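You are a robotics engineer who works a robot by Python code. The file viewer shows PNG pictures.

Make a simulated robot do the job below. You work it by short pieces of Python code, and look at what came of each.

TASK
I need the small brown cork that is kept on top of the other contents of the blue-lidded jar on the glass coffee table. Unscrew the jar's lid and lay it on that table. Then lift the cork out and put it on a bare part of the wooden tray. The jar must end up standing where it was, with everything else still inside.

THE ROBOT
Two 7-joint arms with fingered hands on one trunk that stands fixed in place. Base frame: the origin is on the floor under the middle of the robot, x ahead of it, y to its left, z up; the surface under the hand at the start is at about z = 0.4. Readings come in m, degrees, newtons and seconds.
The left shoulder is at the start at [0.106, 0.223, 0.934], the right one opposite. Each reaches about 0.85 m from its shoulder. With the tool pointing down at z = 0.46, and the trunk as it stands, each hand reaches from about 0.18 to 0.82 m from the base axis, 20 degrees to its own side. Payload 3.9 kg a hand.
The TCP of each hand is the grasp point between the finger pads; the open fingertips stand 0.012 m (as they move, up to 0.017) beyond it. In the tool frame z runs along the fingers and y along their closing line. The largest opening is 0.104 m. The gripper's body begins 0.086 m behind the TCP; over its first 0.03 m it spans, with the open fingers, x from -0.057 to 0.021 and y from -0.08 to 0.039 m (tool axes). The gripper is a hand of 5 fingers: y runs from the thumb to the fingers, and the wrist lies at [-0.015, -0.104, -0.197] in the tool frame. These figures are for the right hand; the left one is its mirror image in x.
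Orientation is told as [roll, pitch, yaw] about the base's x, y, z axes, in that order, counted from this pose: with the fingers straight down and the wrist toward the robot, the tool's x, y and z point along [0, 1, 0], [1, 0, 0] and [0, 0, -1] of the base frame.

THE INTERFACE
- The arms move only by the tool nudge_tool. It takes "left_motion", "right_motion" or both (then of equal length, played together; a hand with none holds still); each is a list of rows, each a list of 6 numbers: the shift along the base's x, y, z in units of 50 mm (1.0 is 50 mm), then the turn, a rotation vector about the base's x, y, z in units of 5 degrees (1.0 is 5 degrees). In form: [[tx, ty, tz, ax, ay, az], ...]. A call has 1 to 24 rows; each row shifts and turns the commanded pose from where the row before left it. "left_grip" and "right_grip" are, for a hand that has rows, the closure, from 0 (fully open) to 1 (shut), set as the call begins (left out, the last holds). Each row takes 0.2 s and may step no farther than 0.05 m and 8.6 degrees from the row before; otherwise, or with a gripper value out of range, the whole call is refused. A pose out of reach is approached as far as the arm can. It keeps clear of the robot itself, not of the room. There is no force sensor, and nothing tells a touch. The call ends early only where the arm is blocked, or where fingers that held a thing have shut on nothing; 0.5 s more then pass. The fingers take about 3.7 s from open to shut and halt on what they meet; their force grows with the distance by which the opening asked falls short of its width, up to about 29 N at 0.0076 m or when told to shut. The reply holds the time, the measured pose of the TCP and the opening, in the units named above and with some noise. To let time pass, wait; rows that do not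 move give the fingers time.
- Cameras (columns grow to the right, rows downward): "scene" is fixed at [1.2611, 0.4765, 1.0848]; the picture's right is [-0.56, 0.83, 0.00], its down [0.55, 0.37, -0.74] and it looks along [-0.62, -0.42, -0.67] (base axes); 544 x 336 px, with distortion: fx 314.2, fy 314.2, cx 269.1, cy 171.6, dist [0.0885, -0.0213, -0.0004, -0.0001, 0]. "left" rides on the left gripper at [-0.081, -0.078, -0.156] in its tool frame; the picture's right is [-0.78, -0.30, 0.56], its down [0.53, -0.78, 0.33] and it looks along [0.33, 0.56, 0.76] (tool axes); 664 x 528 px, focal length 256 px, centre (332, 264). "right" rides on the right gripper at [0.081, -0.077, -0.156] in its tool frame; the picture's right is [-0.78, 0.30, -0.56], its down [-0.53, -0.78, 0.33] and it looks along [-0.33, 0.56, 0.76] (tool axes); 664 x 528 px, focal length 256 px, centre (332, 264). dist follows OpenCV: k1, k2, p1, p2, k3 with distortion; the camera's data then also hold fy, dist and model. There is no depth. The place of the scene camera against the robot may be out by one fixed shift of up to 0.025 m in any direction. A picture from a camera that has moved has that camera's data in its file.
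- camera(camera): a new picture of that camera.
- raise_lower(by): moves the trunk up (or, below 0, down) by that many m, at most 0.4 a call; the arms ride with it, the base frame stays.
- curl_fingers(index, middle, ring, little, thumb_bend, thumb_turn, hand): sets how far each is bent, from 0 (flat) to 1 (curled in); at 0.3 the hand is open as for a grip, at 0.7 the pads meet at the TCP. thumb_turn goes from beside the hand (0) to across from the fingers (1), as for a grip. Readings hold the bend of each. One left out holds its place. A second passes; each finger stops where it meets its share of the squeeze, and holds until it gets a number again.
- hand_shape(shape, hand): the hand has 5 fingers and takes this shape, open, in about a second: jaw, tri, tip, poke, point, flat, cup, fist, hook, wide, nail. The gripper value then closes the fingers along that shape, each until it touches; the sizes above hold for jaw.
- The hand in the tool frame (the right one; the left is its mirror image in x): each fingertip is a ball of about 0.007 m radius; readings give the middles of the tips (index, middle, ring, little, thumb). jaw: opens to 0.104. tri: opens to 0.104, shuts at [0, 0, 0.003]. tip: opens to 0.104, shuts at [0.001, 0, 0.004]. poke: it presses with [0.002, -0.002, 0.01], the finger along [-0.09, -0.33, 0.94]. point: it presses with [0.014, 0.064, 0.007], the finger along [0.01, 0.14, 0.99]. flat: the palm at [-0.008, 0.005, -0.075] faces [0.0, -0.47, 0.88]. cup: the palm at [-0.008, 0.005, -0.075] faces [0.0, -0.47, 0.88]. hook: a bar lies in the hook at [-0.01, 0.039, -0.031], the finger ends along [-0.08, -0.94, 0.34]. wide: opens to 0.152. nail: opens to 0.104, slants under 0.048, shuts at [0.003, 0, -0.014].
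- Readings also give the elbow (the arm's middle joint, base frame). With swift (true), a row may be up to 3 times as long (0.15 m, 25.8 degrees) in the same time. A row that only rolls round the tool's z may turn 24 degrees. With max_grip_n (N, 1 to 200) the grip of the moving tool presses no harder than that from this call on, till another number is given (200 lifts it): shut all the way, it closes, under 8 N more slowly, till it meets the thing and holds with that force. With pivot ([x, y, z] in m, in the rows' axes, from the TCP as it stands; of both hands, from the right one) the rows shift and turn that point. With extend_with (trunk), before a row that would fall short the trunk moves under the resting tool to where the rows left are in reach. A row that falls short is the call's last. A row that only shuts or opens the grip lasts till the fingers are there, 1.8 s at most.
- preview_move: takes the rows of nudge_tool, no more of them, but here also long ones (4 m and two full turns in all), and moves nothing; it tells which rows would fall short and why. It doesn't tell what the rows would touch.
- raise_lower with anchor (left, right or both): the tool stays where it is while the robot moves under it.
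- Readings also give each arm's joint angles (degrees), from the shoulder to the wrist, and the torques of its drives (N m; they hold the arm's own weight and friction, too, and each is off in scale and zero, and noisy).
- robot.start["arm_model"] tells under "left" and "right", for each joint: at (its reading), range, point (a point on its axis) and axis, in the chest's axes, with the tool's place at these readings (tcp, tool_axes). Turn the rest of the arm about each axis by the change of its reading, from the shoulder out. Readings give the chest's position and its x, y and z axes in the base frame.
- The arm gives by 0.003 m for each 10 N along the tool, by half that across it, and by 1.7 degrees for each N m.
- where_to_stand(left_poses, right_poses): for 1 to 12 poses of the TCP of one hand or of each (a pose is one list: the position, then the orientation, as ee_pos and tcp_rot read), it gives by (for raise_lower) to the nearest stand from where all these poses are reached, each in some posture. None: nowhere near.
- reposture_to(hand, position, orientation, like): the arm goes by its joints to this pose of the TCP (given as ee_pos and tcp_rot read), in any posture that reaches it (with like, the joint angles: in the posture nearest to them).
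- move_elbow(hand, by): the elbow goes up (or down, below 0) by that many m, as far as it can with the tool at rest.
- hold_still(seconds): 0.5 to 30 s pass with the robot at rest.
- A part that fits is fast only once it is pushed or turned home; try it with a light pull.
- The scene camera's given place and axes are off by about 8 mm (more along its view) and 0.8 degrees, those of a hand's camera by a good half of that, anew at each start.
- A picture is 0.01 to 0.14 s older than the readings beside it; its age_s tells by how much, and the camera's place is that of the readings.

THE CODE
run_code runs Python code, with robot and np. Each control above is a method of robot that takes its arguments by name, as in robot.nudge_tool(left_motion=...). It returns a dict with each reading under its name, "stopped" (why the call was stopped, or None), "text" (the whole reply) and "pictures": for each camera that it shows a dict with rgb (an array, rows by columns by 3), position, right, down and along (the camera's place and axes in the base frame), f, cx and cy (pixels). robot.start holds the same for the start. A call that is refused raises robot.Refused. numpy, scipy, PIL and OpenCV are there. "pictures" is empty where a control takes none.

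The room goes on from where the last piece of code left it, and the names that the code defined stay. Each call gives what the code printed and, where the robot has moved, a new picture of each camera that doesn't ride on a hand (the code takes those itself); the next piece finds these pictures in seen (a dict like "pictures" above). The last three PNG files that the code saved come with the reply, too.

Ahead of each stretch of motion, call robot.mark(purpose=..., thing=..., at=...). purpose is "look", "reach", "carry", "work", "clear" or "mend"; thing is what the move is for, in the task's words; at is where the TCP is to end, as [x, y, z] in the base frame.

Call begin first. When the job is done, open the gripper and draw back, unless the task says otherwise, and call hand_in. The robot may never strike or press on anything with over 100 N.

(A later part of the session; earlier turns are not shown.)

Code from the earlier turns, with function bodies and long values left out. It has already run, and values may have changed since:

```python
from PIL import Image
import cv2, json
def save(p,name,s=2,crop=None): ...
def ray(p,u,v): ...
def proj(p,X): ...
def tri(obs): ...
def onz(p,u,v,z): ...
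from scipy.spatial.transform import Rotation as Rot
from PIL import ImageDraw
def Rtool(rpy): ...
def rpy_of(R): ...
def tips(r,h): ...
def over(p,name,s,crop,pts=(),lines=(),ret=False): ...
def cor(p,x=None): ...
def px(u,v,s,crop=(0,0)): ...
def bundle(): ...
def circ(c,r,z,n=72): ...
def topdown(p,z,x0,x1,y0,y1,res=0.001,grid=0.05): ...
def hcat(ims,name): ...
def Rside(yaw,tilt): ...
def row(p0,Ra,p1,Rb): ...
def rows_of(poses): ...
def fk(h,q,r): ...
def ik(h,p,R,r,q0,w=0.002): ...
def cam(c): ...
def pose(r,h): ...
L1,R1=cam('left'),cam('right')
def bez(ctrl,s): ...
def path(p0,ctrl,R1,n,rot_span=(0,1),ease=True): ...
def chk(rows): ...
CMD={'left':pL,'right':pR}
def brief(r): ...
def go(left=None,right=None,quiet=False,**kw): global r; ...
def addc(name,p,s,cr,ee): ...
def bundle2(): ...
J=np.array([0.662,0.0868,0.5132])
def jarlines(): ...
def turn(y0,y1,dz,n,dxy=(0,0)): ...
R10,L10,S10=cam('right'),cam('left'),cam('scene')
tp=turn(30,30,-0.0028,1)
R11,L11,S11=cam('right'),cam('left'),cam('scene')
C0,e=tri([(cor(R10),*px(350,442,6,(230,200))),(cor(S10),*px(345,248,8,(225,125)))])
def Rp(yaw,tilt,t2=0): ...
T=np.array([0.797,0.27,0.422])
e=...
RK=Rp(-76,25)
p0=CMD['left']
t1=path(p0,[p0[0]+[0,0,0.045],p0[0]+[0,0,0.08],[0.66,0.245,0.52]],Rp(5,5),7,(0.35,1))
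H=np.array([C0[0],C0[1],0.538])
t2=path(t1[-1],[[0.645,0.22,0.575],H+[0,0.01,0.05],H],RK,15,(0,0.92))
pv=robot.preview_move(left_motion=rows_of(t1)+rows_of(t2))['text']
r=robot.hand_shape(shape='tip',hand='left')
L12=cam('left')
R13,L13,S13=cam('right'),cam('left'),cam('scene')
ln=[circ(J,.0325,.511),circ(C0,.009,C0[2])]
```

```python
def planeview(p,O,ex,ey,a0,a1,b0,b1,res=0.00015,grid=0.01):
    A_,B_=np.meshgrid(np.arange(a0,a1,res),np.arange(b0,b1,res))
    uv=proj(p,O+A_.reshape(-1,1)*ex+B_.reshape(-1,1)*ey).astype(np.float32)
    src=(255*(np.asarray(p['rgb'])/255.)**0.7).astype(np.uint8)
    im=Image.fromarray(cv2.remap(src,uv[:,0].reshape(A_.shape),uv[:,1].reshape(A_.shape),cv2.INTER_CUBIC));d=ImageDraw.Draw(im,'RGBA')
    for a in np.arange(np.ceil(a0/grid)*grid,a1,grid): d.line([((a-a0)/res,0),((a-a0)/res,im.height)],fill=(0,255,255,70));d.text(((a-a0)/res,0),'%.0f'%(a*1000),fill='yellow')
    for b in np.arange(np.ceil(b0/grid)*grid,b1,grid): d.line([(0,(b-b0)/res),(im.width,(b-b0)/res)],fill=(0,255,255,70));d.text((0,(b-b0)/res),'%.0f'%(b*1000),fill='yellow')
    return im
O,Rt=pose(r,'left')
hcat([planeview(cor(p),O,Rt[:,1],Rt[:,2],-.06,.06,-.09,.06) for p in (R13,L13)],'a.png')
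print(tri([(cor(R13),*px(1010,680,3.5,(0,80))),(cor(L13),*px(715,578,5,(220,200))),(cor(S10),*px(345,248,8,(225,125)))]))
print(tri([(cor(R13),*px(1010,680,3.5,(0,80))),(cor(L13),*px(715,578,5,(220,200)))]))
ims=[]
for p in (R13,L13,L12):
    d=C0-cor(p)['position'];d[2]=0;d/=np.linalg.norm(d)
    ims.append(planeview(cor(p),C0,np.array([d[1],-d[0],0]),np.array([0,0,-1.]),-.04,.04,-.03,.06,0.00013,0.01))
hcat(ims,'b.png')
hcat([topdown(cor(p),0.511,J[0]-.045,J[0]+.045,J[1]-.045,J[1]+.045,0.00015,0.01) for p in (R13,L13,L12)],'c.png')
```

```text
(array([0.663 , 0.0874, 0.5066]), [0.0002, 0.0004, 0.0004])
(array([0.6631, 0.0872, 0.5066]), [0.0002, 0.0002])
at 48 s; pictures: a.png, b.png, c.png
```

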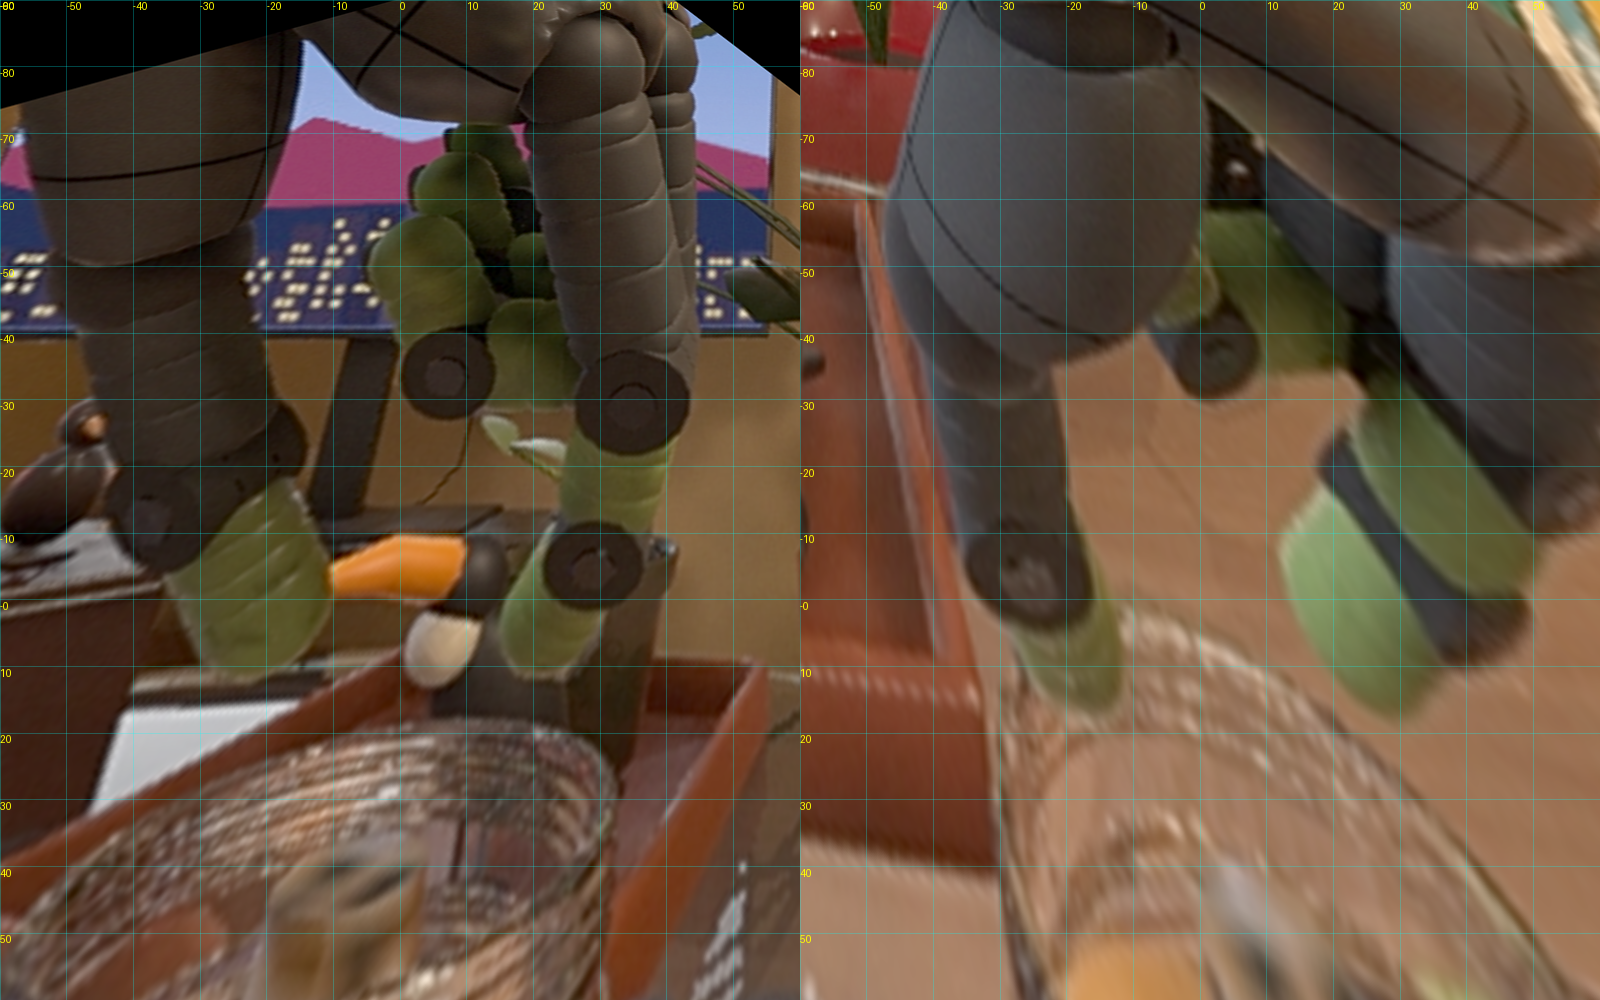

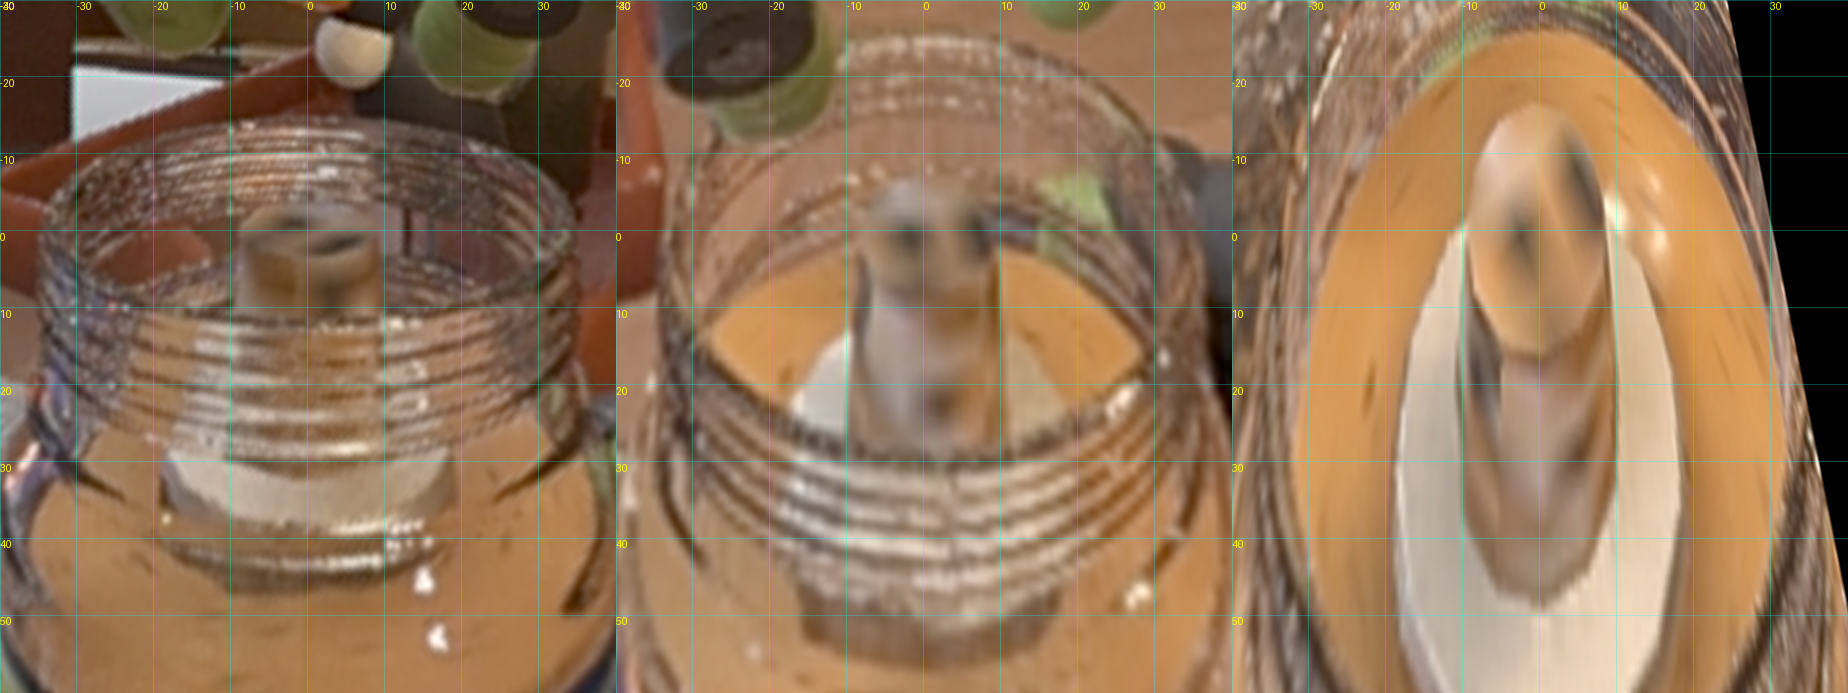

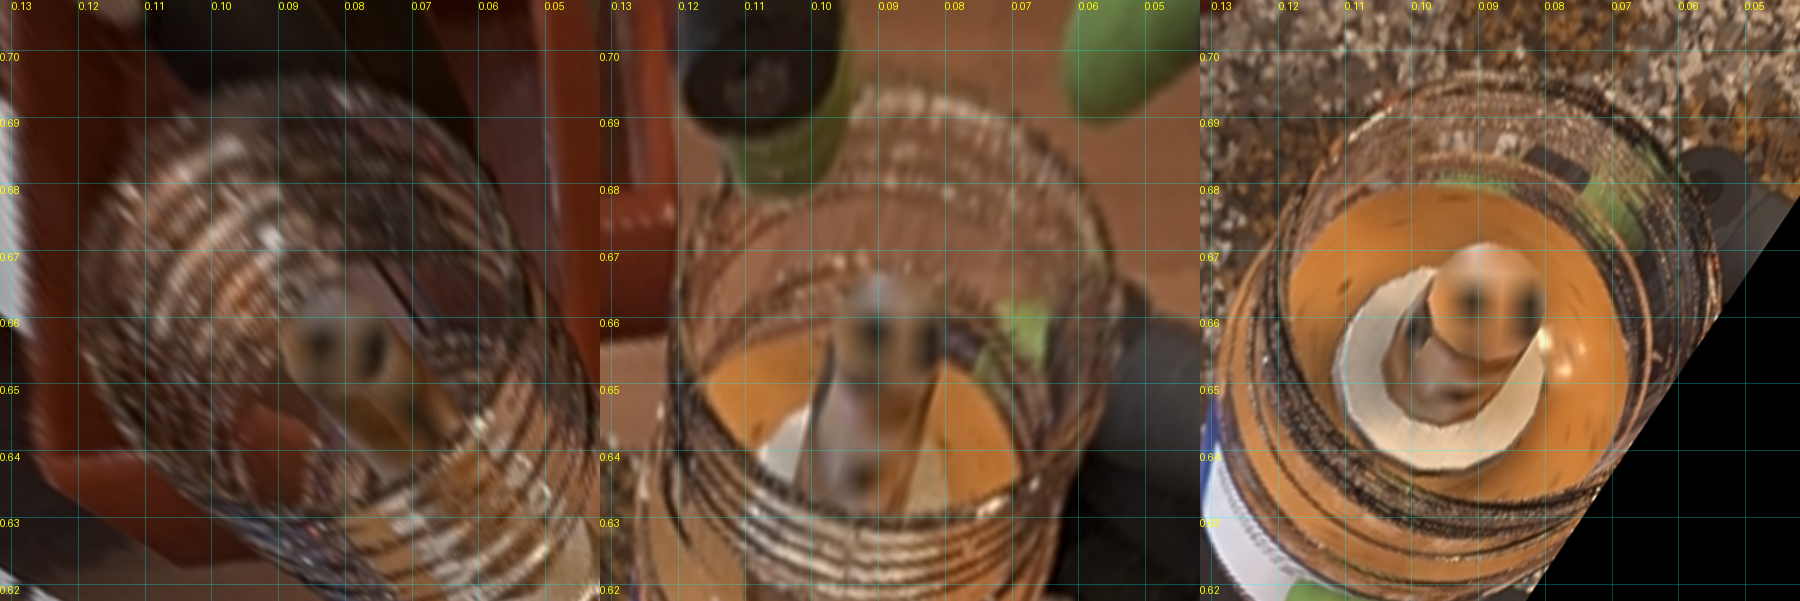

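```python
C0=np.array([0.6631,0.0873,0.5066])
RK=Rp(-76,25,-2.5)
def sync(h='left'): CMD[h]=(np.array(r[h+'_ee_pos']),CMD[h][1])
sync()
GK=np.array([0.6619,0.0870,0.5055])
robot.mark(purpose="reach",thing="small brown cork",at=[float(v) for v in GK])
go(left=path(CMD['left'],[GK+[0,0,0.009]],RK,4),left_grip=0.795)
def look(name='a.png',c=None):
    global Rn,Ln
    c=C0 if c is None else c
    Rn,Ln=cam('right'),cam('left');ims=[]
    for p in (Rn,Ln):
        d=c-cor(p)['position'];d[2]=0;d/=np.linalg.norm(d)
        ims.append(planeview(cor(p),c,np.array([d[1],-d[0],0]),np.array([0,0,-1.]),-.05,.05,-.05,.06,0.00012,0.01))
    hcat(ims,name);print(tips(r,'left')[[0,4]].round(4))
look()
```

```text
t 49.1 stopped: None
left [0.6632, 0.0871, 0.5142] [25.1, -2.2, -77.0] w 0.0195 bend [0.61, 0.93, 0.95, 0.96, 0.62, 1.0] 
   tips [[-0.0001, 0.0175, 0.0032], [0.0089, -0.0039, -0.0468], [0.0247, -0.0064, -0.0548], [0.0374, -0.008, -0.0627], [-0.0003, -0.0177, 0.0032]] 
   q [65.4, 25.6, -36.8, 98.5, 49.1, -65.6, -45.7] tq [14.49, 1.55, 5.18, 5.91, 0.1, 0.89, 0.0] elb [0.3393, 0.3523, 0.5934] err [ 1.3  0.1 -0.3]
right [0.6637, 0.0871, 0.4578] [77.9, 0.0, -19.6] w 0.0638 bend [0.44, 0.43, 0.43, 0.49, 0.48, 0.99] 
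   tips [[0.0059, 0.0403, 0.0041], [-0.0108, 0.0419, 0.0036], [-0.0268, 0.0421, 0.0011], [-0.0419, 0.0368, -0.011], [-0.0001, -0.0423, 0.0029]] 
   q [43.1, 0.9, -33.1, 75.9, 16.4, -5.7, 73.9] tq [11.44, -4.36, -0.95, 6.92, 0.02, 1.33, 0.05] elb [0.2423, -0.2152, 0.5152] err [ 1.4 -0.6  0.8]
chest [0.1194, -0.0003, 0.8607]
left joints allow a turn about the tool's z of [170.0, -90.0]
[[0.6684 0.0702 0.5119]
 [0.6603 0.1045 0.5105]]
at 49 s; pictures: scene, a.png
```

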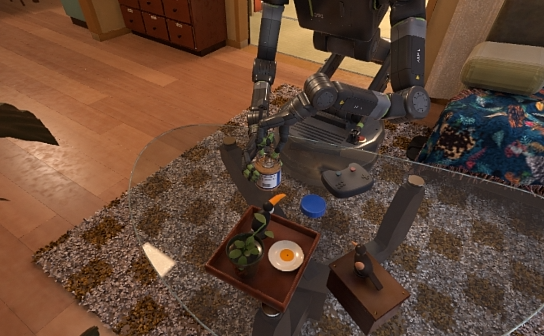

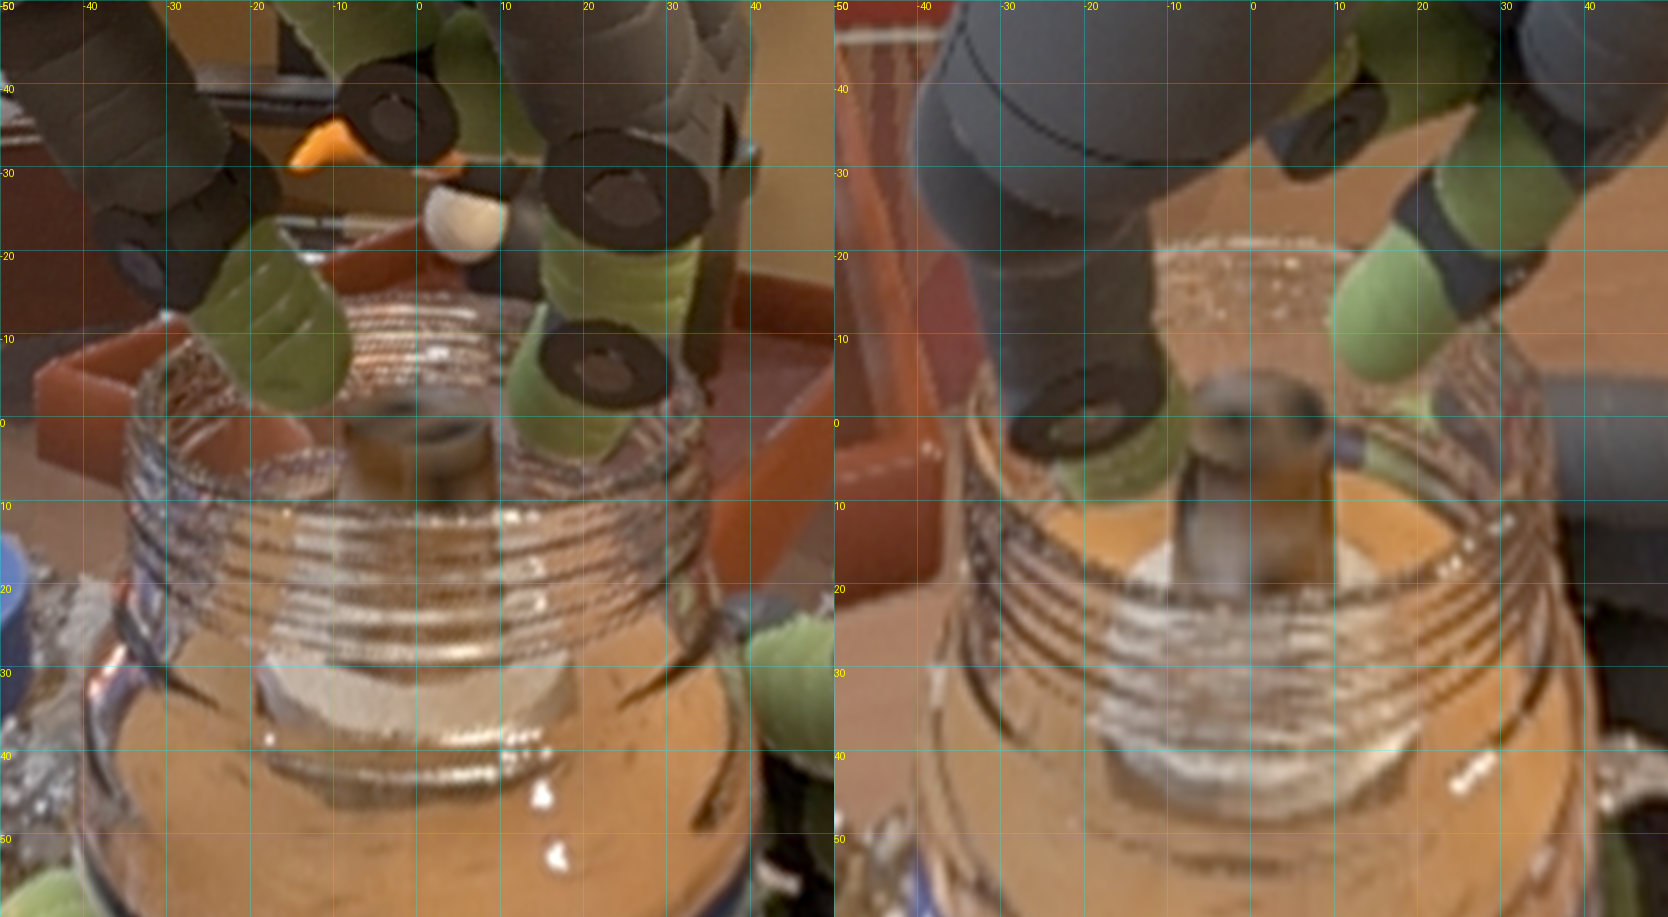

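```python
sync()
tp=path(CMD['left'],[CMD['left'][0]+[-0.0007,0,-0.009]],RK,3,ease=False)
go(left=tp)
look('a.png')
assert not r['stopped'] and r['left_ee_pos'][2]<0.5068
go(left=[CMD['left']]*2,left_grip=1.0,max_grip_n=5)
look('b.png')
```

```text
t 49.9 stopped: None
left [0.6618, 0.0872, 0.5076] [25.1, -2.2, -77.0] w 0.0197 bend [0.61, 0.93, 0.95, 0.96, 0.62, 1.0] 
   tips [[-0.0001, 0.0175, 0.0032], [0.0089, -0.0039, -0.0468], [0.0247, -0.0064, -0.0548], [0.0374, -0.008, -0.0627], [-0.0003, -0.0177, 0.0032]] 
   q [64.7, 25.5, -37.0, 98.0, 48.8, -64.7, -46.2] tq [13.3, 1.15, 4.07, 5.09, 0.12, 0.75, -0.03] elb [0.335, 0.3543, 0.5895] err [-0.7  0.1  2.4]
right [0.6637, 0.0871, 0.4578] [77.9, 0.0, -19.6] w 0.0638 bend [0.44, 0.43, 0.43, 0.49, 0.48, 0.99] 
   tips [[0.0059, 0.0403, 0.0041], [-0.0108, 0.0419, 0.0036], [-0.0268, 0.0421, 0.0011], [-0.0419, 0.0368, -0.011], [-0.0001, -0.0423, 0.0029]] 
   q [43.1, 0.9, -33.1, 75.8, 16.4, -5.7, 73.9] tq [11.43, -4.54, -0.85, 6.82, 0.04, 1.49, 0.08] elb [0.2423, -0.2152, 0.5152] err [ 1.4 -0.6  0.8]
chest [0.1193, -0.0003, 0.8608]
left joints allow a turn about the tool's z of [170.0, -90.0]
[[0.667  0.0703 0.5053]
 [0.6589 0.1046 0.5039]]
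Traceback (most recent call last):
  File "code26", line 6, in <module>
    assert not r['stopped'] and r['left_ee_pos'][2]<0.5068
           ^^^^^^^^^^^^^^^^^^^^^^^^^^^^^^^^^^^^^^^^^^^^^^^
AssertionError
at 50 s; pictures: scene, a.png
```

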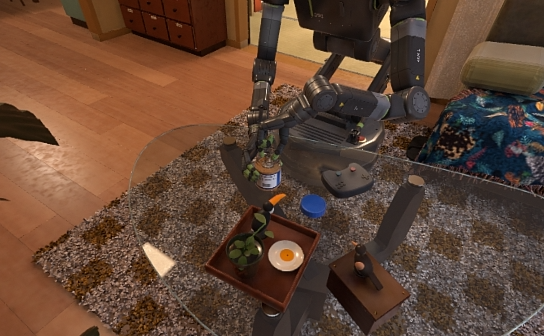

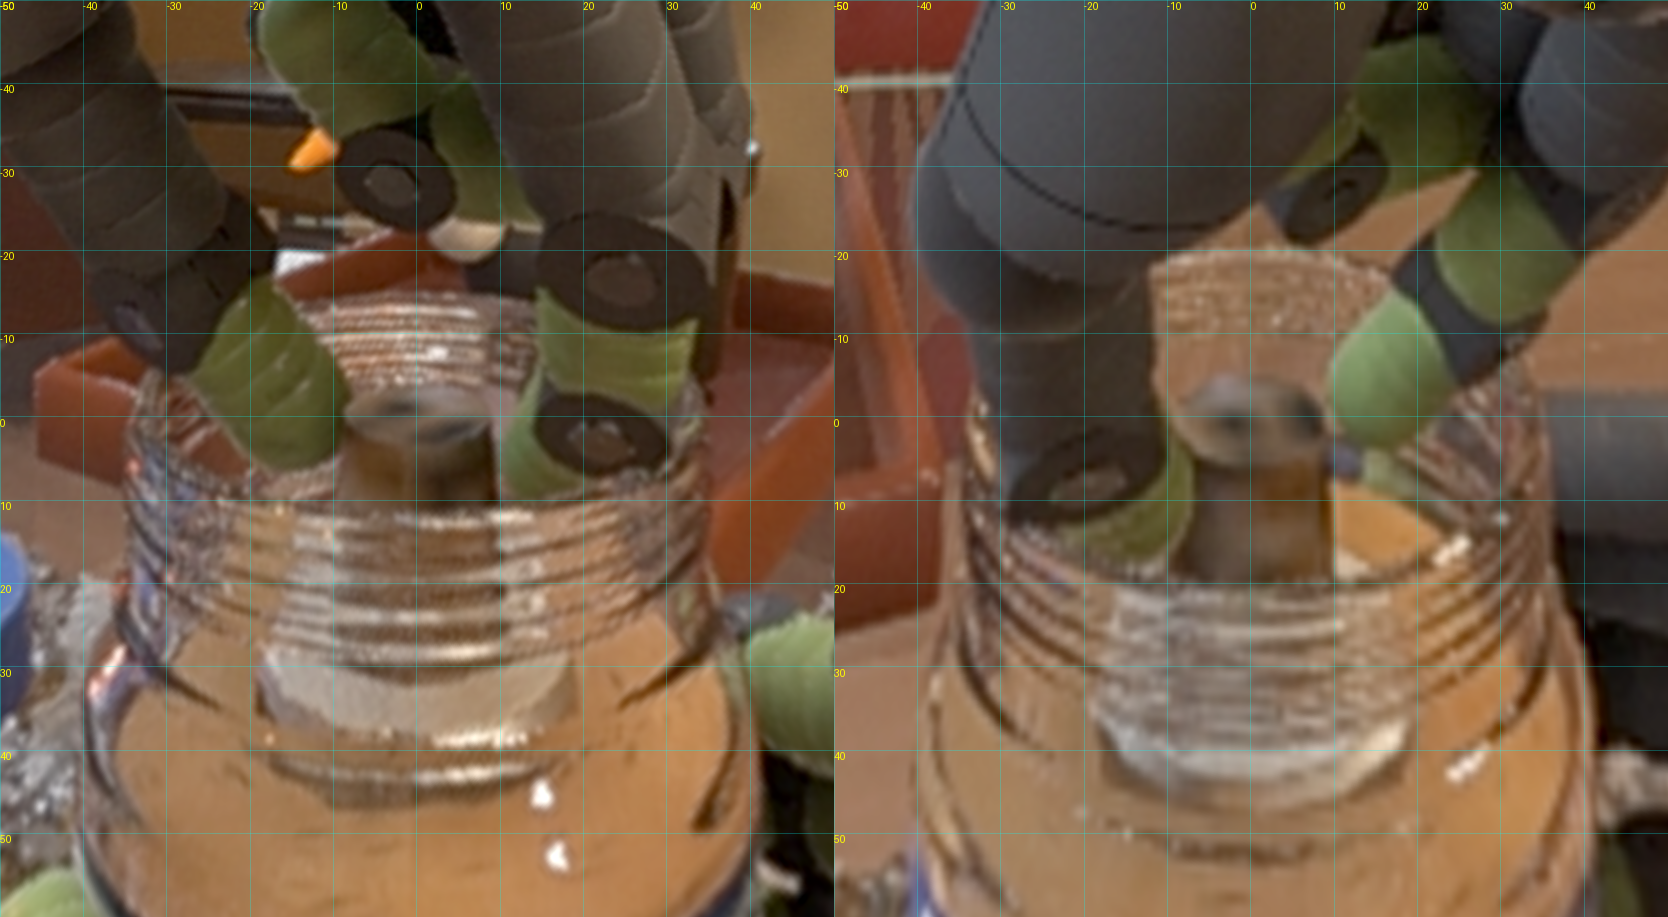

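```python
go(left=[CMD['left']]*2,left_grip=1.0,max_grip_n=5)
look('b.png')
```

```text
t 51.1 stopped: None
left [0.6618, 0.0877, 0.506] [25.1, -2.2, -77.0] w 0.0143 bend [0.64, 0.96, 0.98, 0.99, 0.64, 1.0] 
   tips [[0.0002, 0.0139, 0.0044], [0.0097, -0.0036, -0.0517], [0.0252, -0.0063, -0.0603], [0.0363, -0.0067, -0.0664], [-0.0003, -0.0158, 0.0028]] 
   q [64.7, 25.5, -37.1, 98.0, 48.8, -64.6, -46.2] tq [14.59, 1.61, 4.63, 5.61, 0.17, 0.74, 0.07] elb [0.335, 0.3543, 0.5895] err [-0.7  0.6  0.8]
right [0.6637, 0.0871, 0.4578] [77.9, 0.0, -19.6] w 0.0638 bend [0.44, 0.43, 0.43, 0.49, 0.48, 0.99] 
   tips [[0.0059, 0.0403, 0.0041], [-0.0108, 0.0419, 0.0036], [-0.0268, 0.0421, 0.0011], [-0.0419, 0.0368, -0.011], [-0.0001, -0.0423, 0.0029]] 
   q [43.1, 0.9, -33.1, 75.8, 16.4, -5.7, 73.9] tq [11.28, -4.43, -0.91, 6.84, 0.04, 1.33, 0.07] elb [0.2423, -0.2152, 0.5152] err [ 1.4 -0.6  0.8]
chest [0.1193, -0.0003, 0.8607]
left joints allow a turn about the tool's z of [170.0, -90.0]
[[0.667  0.0745 0.5026]
 [0.6592 0.1032 0.5027]]
at 51 s; pictures: scene, b.png
```

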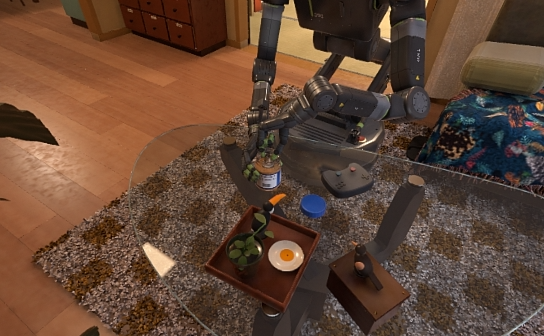

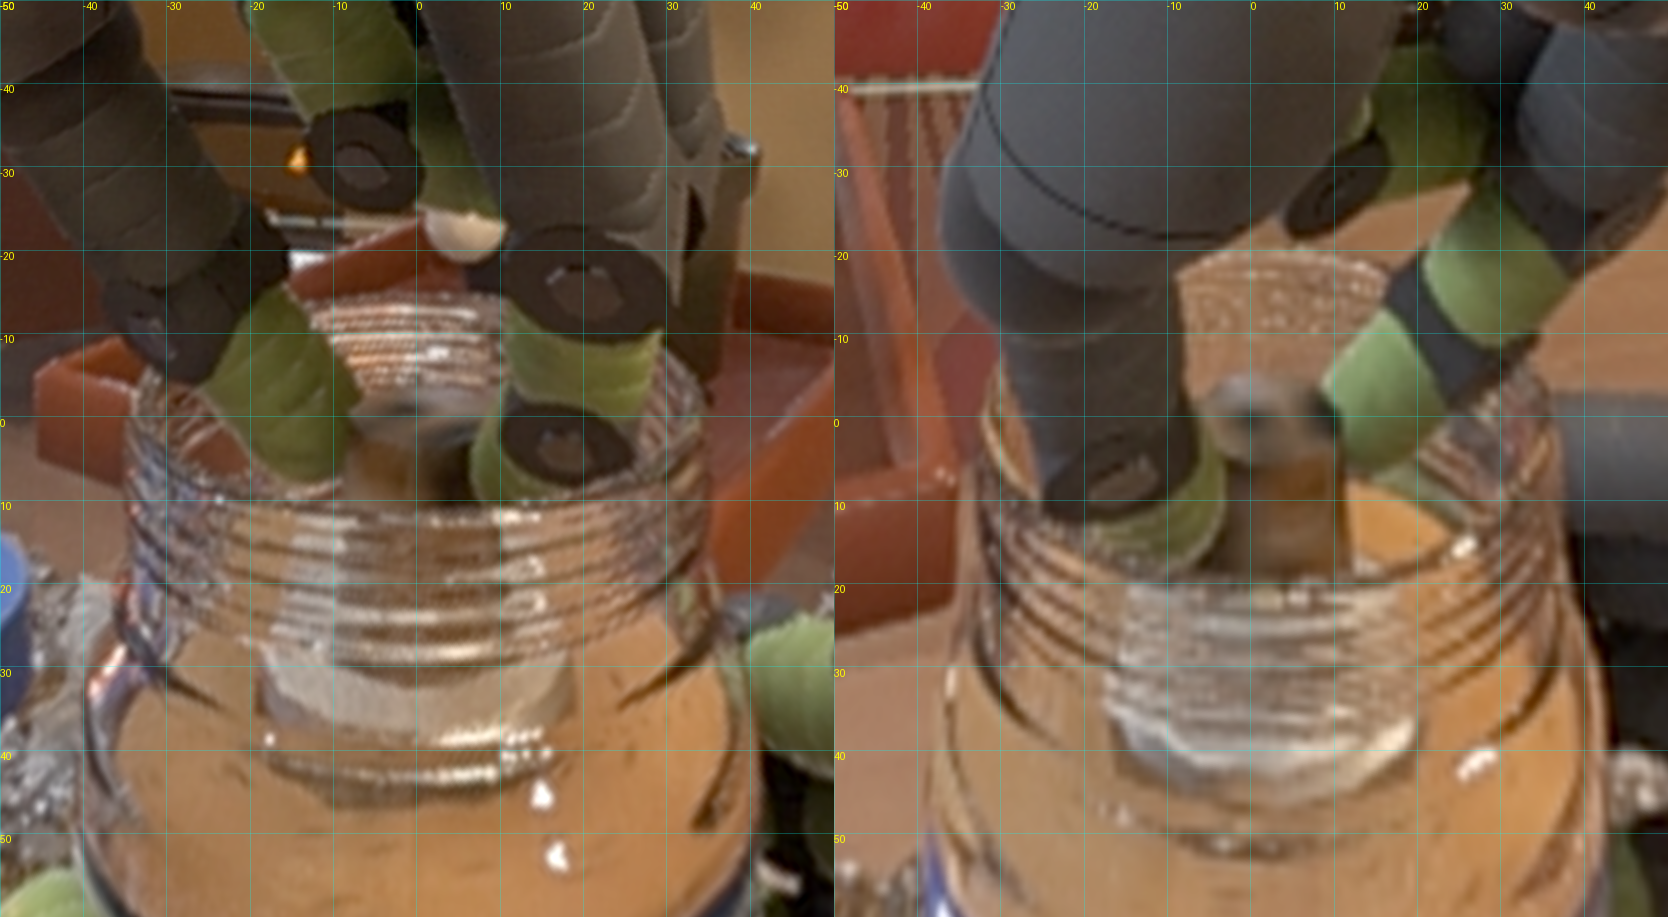

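```python
sync()
tp=path(CMD['left'],[CMD['left'][0]+[0,0,0.045]],RK,6)
robot.mark(purpose="carry",thing="small brown cork",at=[float(v) for v in tp[-1][0]])
go(left=tp)
look('a.png',C0+[0,0,0.045])
T=np.array([0.7955,0.270,0.432])
print('floor',tri([(cor(L10),*px(611,400,2)),(cor(S10),*px(735,915,8,(225,125)))]))
over(cor(L10),'left.png',4,(270,0,580,240),pts=[[T[0],T[1],0.407]],lines=[circ(T,.011,.407)])
over(cor(cam('scene')),'scene.png',9,(200,185,335,315),lines=[circ(T,.011,.407)])
```

```text
t 52.8 stopped: None
left [0.663, 0.0869, 0.5509] [25.1, -2.2, -77.0] w 0.0142 bend [0.64, 0.96, 0.98, 0.99, 0.64, 1.0] 
   tips [[0.0002, 0.0139, 0.0044], [0.0097, -0.0036, -0.0517], [0.025, -0.0056, -0.0598], [0.0363, -0.0067, -0.0664], [-0.0003, -0.0158, 0.0028]] 
   q [68.8, 25.8, -36.0, 101.1, 50.4, -70.3, -43.0] tq [15.27, 1.49, 5.09, 5.29, 0.16, 0.86, 0.08] elb [0.351, 0.3565, 0.6076] err [ 1.2 -0.8 -0.1]
right [0.664, 0.0871, 0.4577] [77.9, -0.1, -19.6] w 0.0637 bend [0.44, 0.43, 0.43, 0.49, 0.48, 0.99] 
   tips [[0.0059, 0.0403, 0.0041], [-0.0108, 0.0419, 0.0036], [-0.0268, 0.0421, 0.0011], [-0.0432, 0.0368, -0.0111], [0.0009, -0.0425, 0.003]] 
   q [43.2, 0.9, -33.2, 75.8, 16.4, -5.5, 73.8] tq [10.61, -4.92, -1.04, 7.21, 0.02, 1.28, 0.1] elb [0.2394, -0.2189, 0.5159] err [ 1.7 -0.6  0.7]
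chest [0.1195, -0.0003, 0.8607]
left joints allow a turn about the tool's z of [170.0, -110.0]
[[0.6682 0.0737 0.5475]
 [0.6604 0.1024 0.5476]]
floor (array([0.7825, 0.3112, 0.4172]), [0.0056, 0.0056])
at 53 s; pictures: scene, a.png, left.png, scene.png
```

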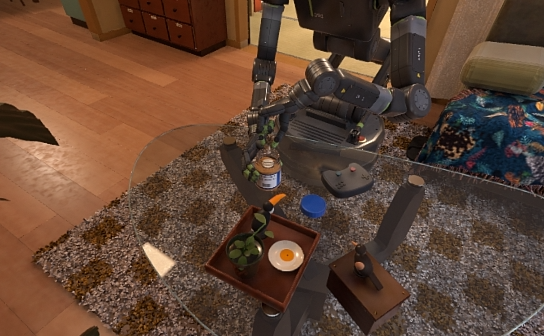

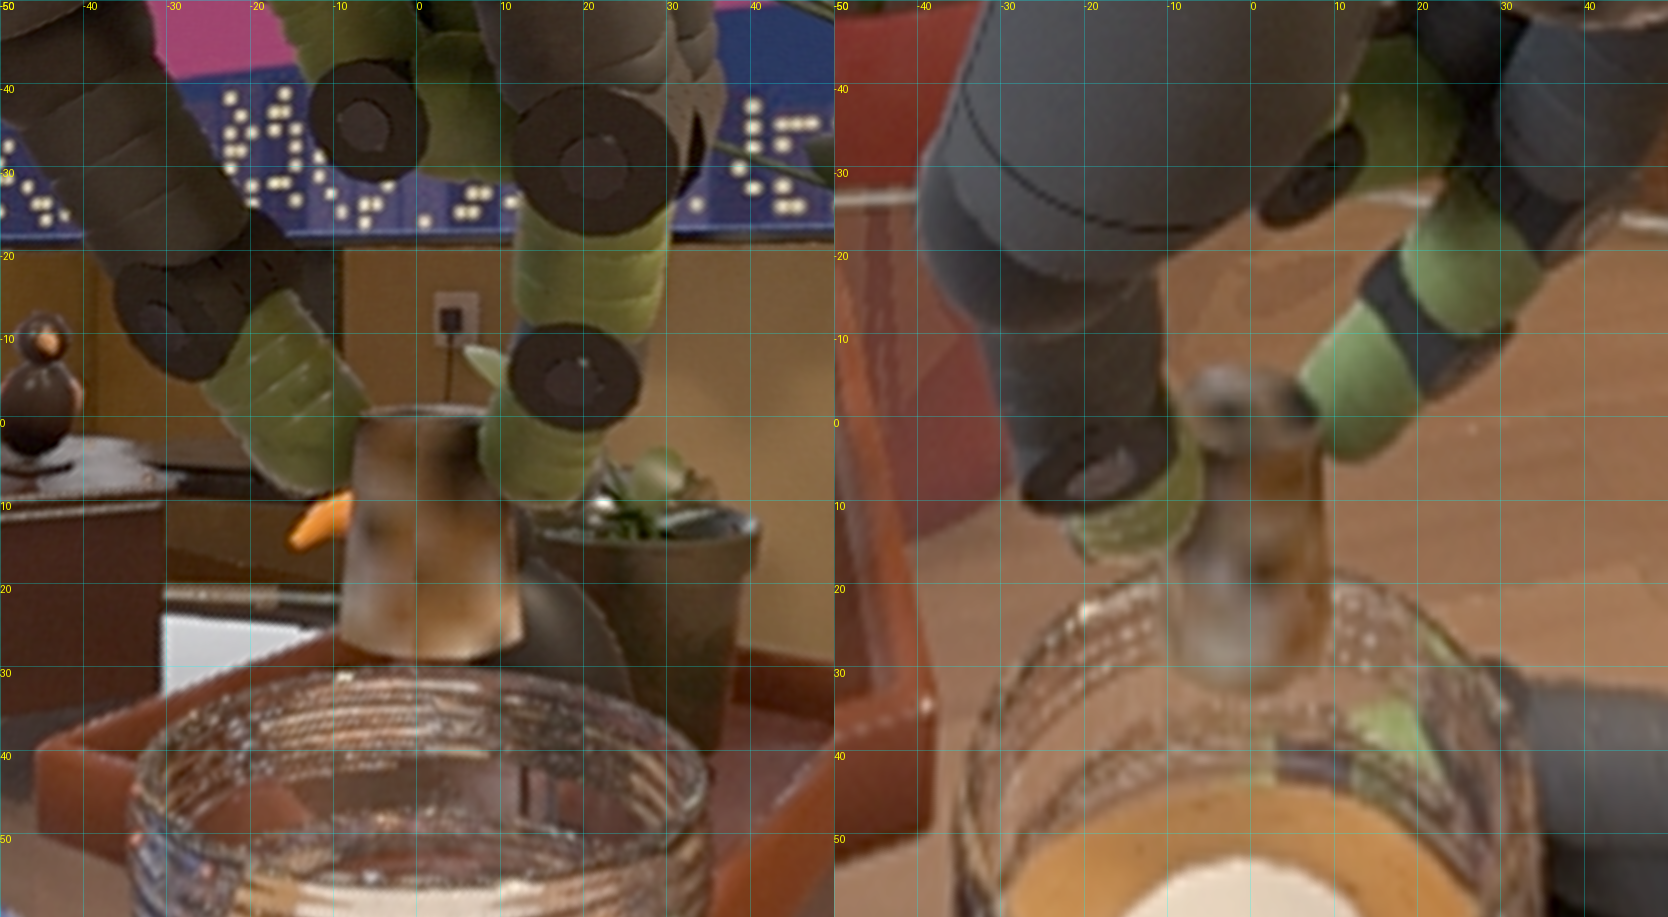

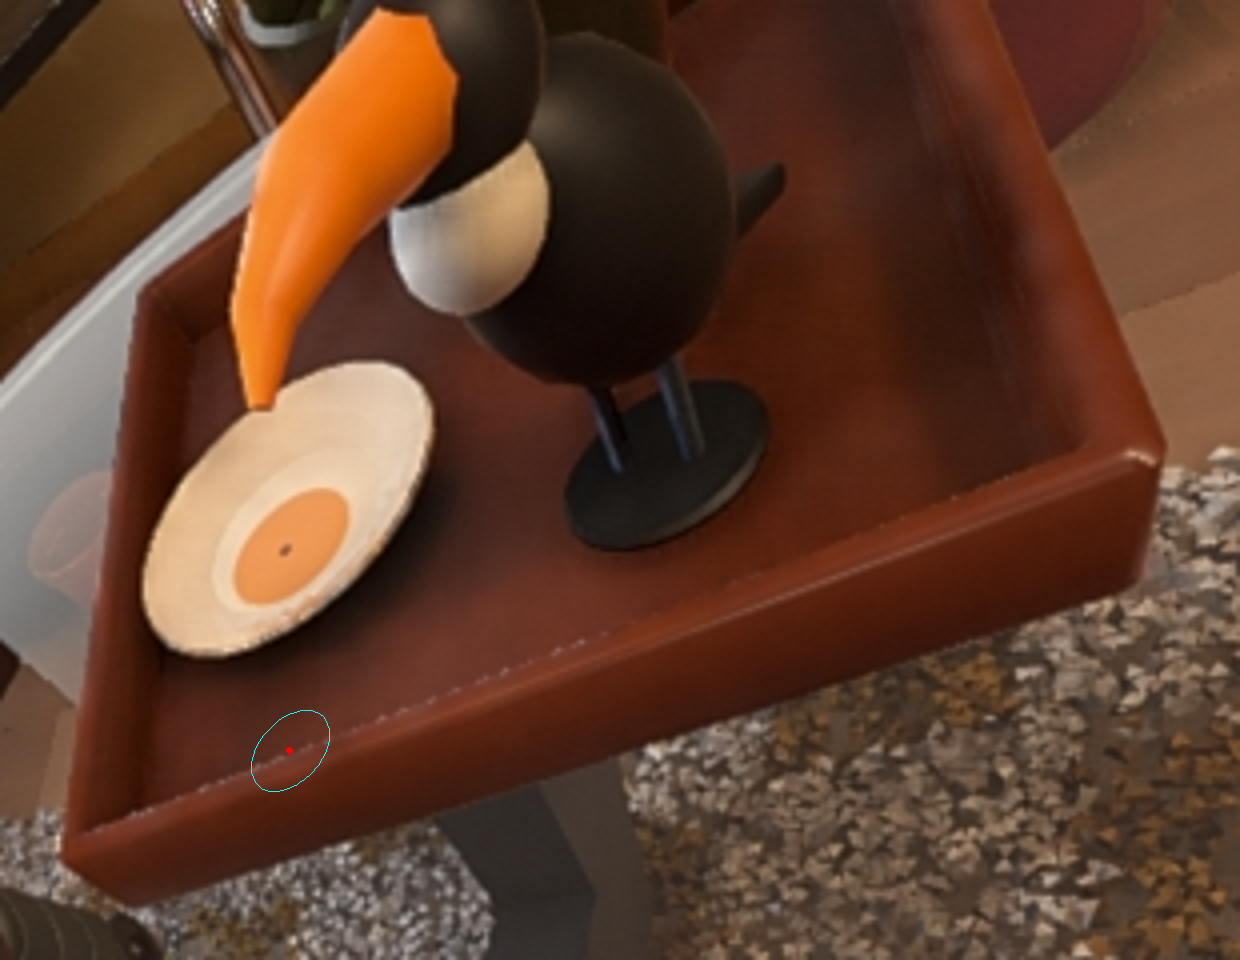

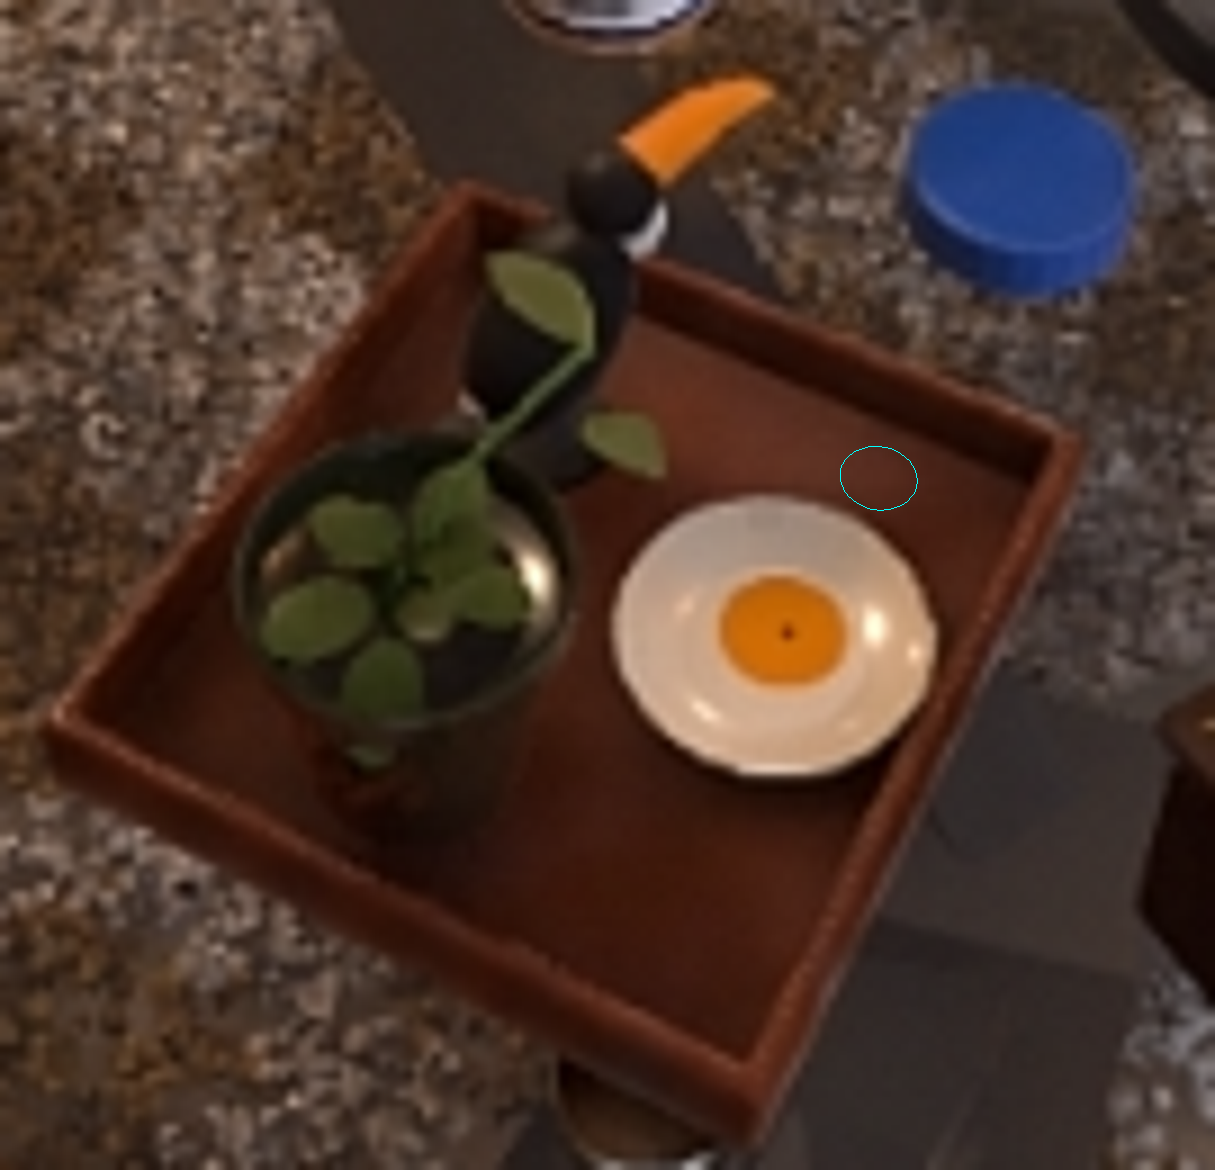

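```python
Sx=cor(cam('scene'))
def zon(p,uv,xy):
    o,d=ray(p,*uv);t=((np.array(xy[:2])-o[:2])@d[:2])/(d[:2]@d[:2]);return (o+d*t).round(4)
cB=tri([(Sx,*px(1056,446,9,(200,185))),(cor(L10),*px(95,830,4,(270,0)))]);print(cB,zon(Sx,px(1030,487,9,(200,185)),cB[0]))
cC=tri([(Sx,*px(742,1075,9,(200,185))),(cor(L10),*px(155,297,4,(270,0)))]);print(cC,zon(cor(L10),px(190,342,4,(270,0)),cC[0]))
sync();sync('right')
T=np.array([0.794,0.279,0.4325])
tp=path(CMD['left'],[[0.665,0.20,0.575],[0.70,0.31,0.56],[0.794,0.288,0.53],T+[0,0,0.028]],RK,16)
pr=[CMD['right']]+[(CMD['right'][0]+[0,0,-0.0012],CMD['right'][1])]*16
print(chk(rows_of(tp)),np.array([p for p,_ in tp]).round(3))
pv=robot.preview_move(left_motion=rows_of(tp+[(T-[0,0,0.004],RK)]))['text'];print(pv);assert pv.startswith('every')
robot.mark(purpose="carry",thing="small brown cork",at=[float(v) for v in T])
go(left=tp,right=pr,right_grip=0.0)
R15,L15,S15=cam('right'),cam('left'),cam('scene')
ck=np.array(r['left_ee_pos'])+[0.0012,0,0]
over(cor(L15),'left.png',4,(230,130,530,420),lines=[circ(ck,.011,.407),circ(ck,.011,ck[2]-.0258)])
over(cor(R15),'right.png',6,(140,190,330,400),lines=[circ(ck,.011,.407),circ(ck,.011,ck[2]-.0258)])
over(cor(S15),'scene.png',9,(230,165,365,295),lines=[circ(ck,.011,.407),circ(ck,.011,ck[2]-.0258)])
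```

```text
(array([0.7716, 0.3109, 0.4262]), [0.0009, 0.0009]) [0.773  0.3069 0.4062]
(array([0.9705, 0.3332, 0.4254]), [0.0006, 0.0006]) [0.9706 0.333  0.4083]
(16, np.float64(0.0267), np.float64(0.0)) [[0.663 0.087 0.551]
 [0.664 0.104 0.554]
 [0.665 0.124 0.557]
 [0.668 0.149 0.56 ]
 [0.673 0.174 0.562]
 [0.681 0.2   0.561]
 [0.691 0.224 0.559]
 [0.704 0.244 0.555]
 [0.718 0.261 0.549]
 [0.734 0.273 0.541]
 [0.749 0.281 0.532]
 [0.764 0.284 0.52 ]
 [0.776 0.285 0.508]
 [0.785 0.284 0.495]
 [0.79  0.282 0.482]
 [0.793 0.28  0.47 ]
 [0.794 0.279 0.46 ]]
every row is in reach
left fingertips at the last pose, as now bent (base frame): [[0.798, 0.266, 0.426], [0.779, 0.282, 0.48], [0.789, 0.287, 0.494], [0.796, 0.29, 0.504], [0.791, 0.295, 0.426]]
t 56.5 stopped: None
left [0.7924, 0.279, 0.46] [25.1, -2.2, -77.0] w 0.0143 bend [0.64, 0.97, 0.98, 0.99, 0.64, 1.0] 
   tips [[0.0002, 0.0139, 0.0044], [0.0093, -0.0042, -0.0527], [0.025, -0.0056, -0.0598], [0.0363, -0.0067, -0.0664], [-0.0011, -0.0169, 0.0018]] 
   q [81.2, 25.0, -26.7, 43.8, 74.4, -61.9, -97.0] tq [18.52, 3.78, 3.42, 6.11, 0.65, 0.49, 0.07] elb [0.3965, 0.3554, 0.6538] err [-1.6  0.  -0.5]
right [0.6632, 0.0892, 0.4578] [78.1, 0.2, -19.6] w 0.0981 bend [0.33, 0.3, 0.3, 0.32, 0.33, 0.97] 
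   tips [[0.0058, 0.0541, 0.0035], [-0.011, 0.0591, 0.0042], [-0.0281, 0.0601, 0.0003], [-0.0425, 0.0555, -0.0186], [-0.001, -0.0606, 0.0022]] 
   q [43.1, 1.0, -33.2, 76.0, 16.6, -5.7, 73.9] tq [11.05, -3.45, -1.08, 6.25, -0.09, 1.26, -0.06] elb [0.2395, -0.2157, 0.5119] err [-0.8  2.1  1.3]
chest [0.1195, 0.0019, 0.8598]
left joints allow a turn about the tool's z of [20.0, -200.0]
right joints allow a turn about the tool's z of [70.0, -80.0]
at 57 s; pictures: scene, left.png, right.png, scene.png
```

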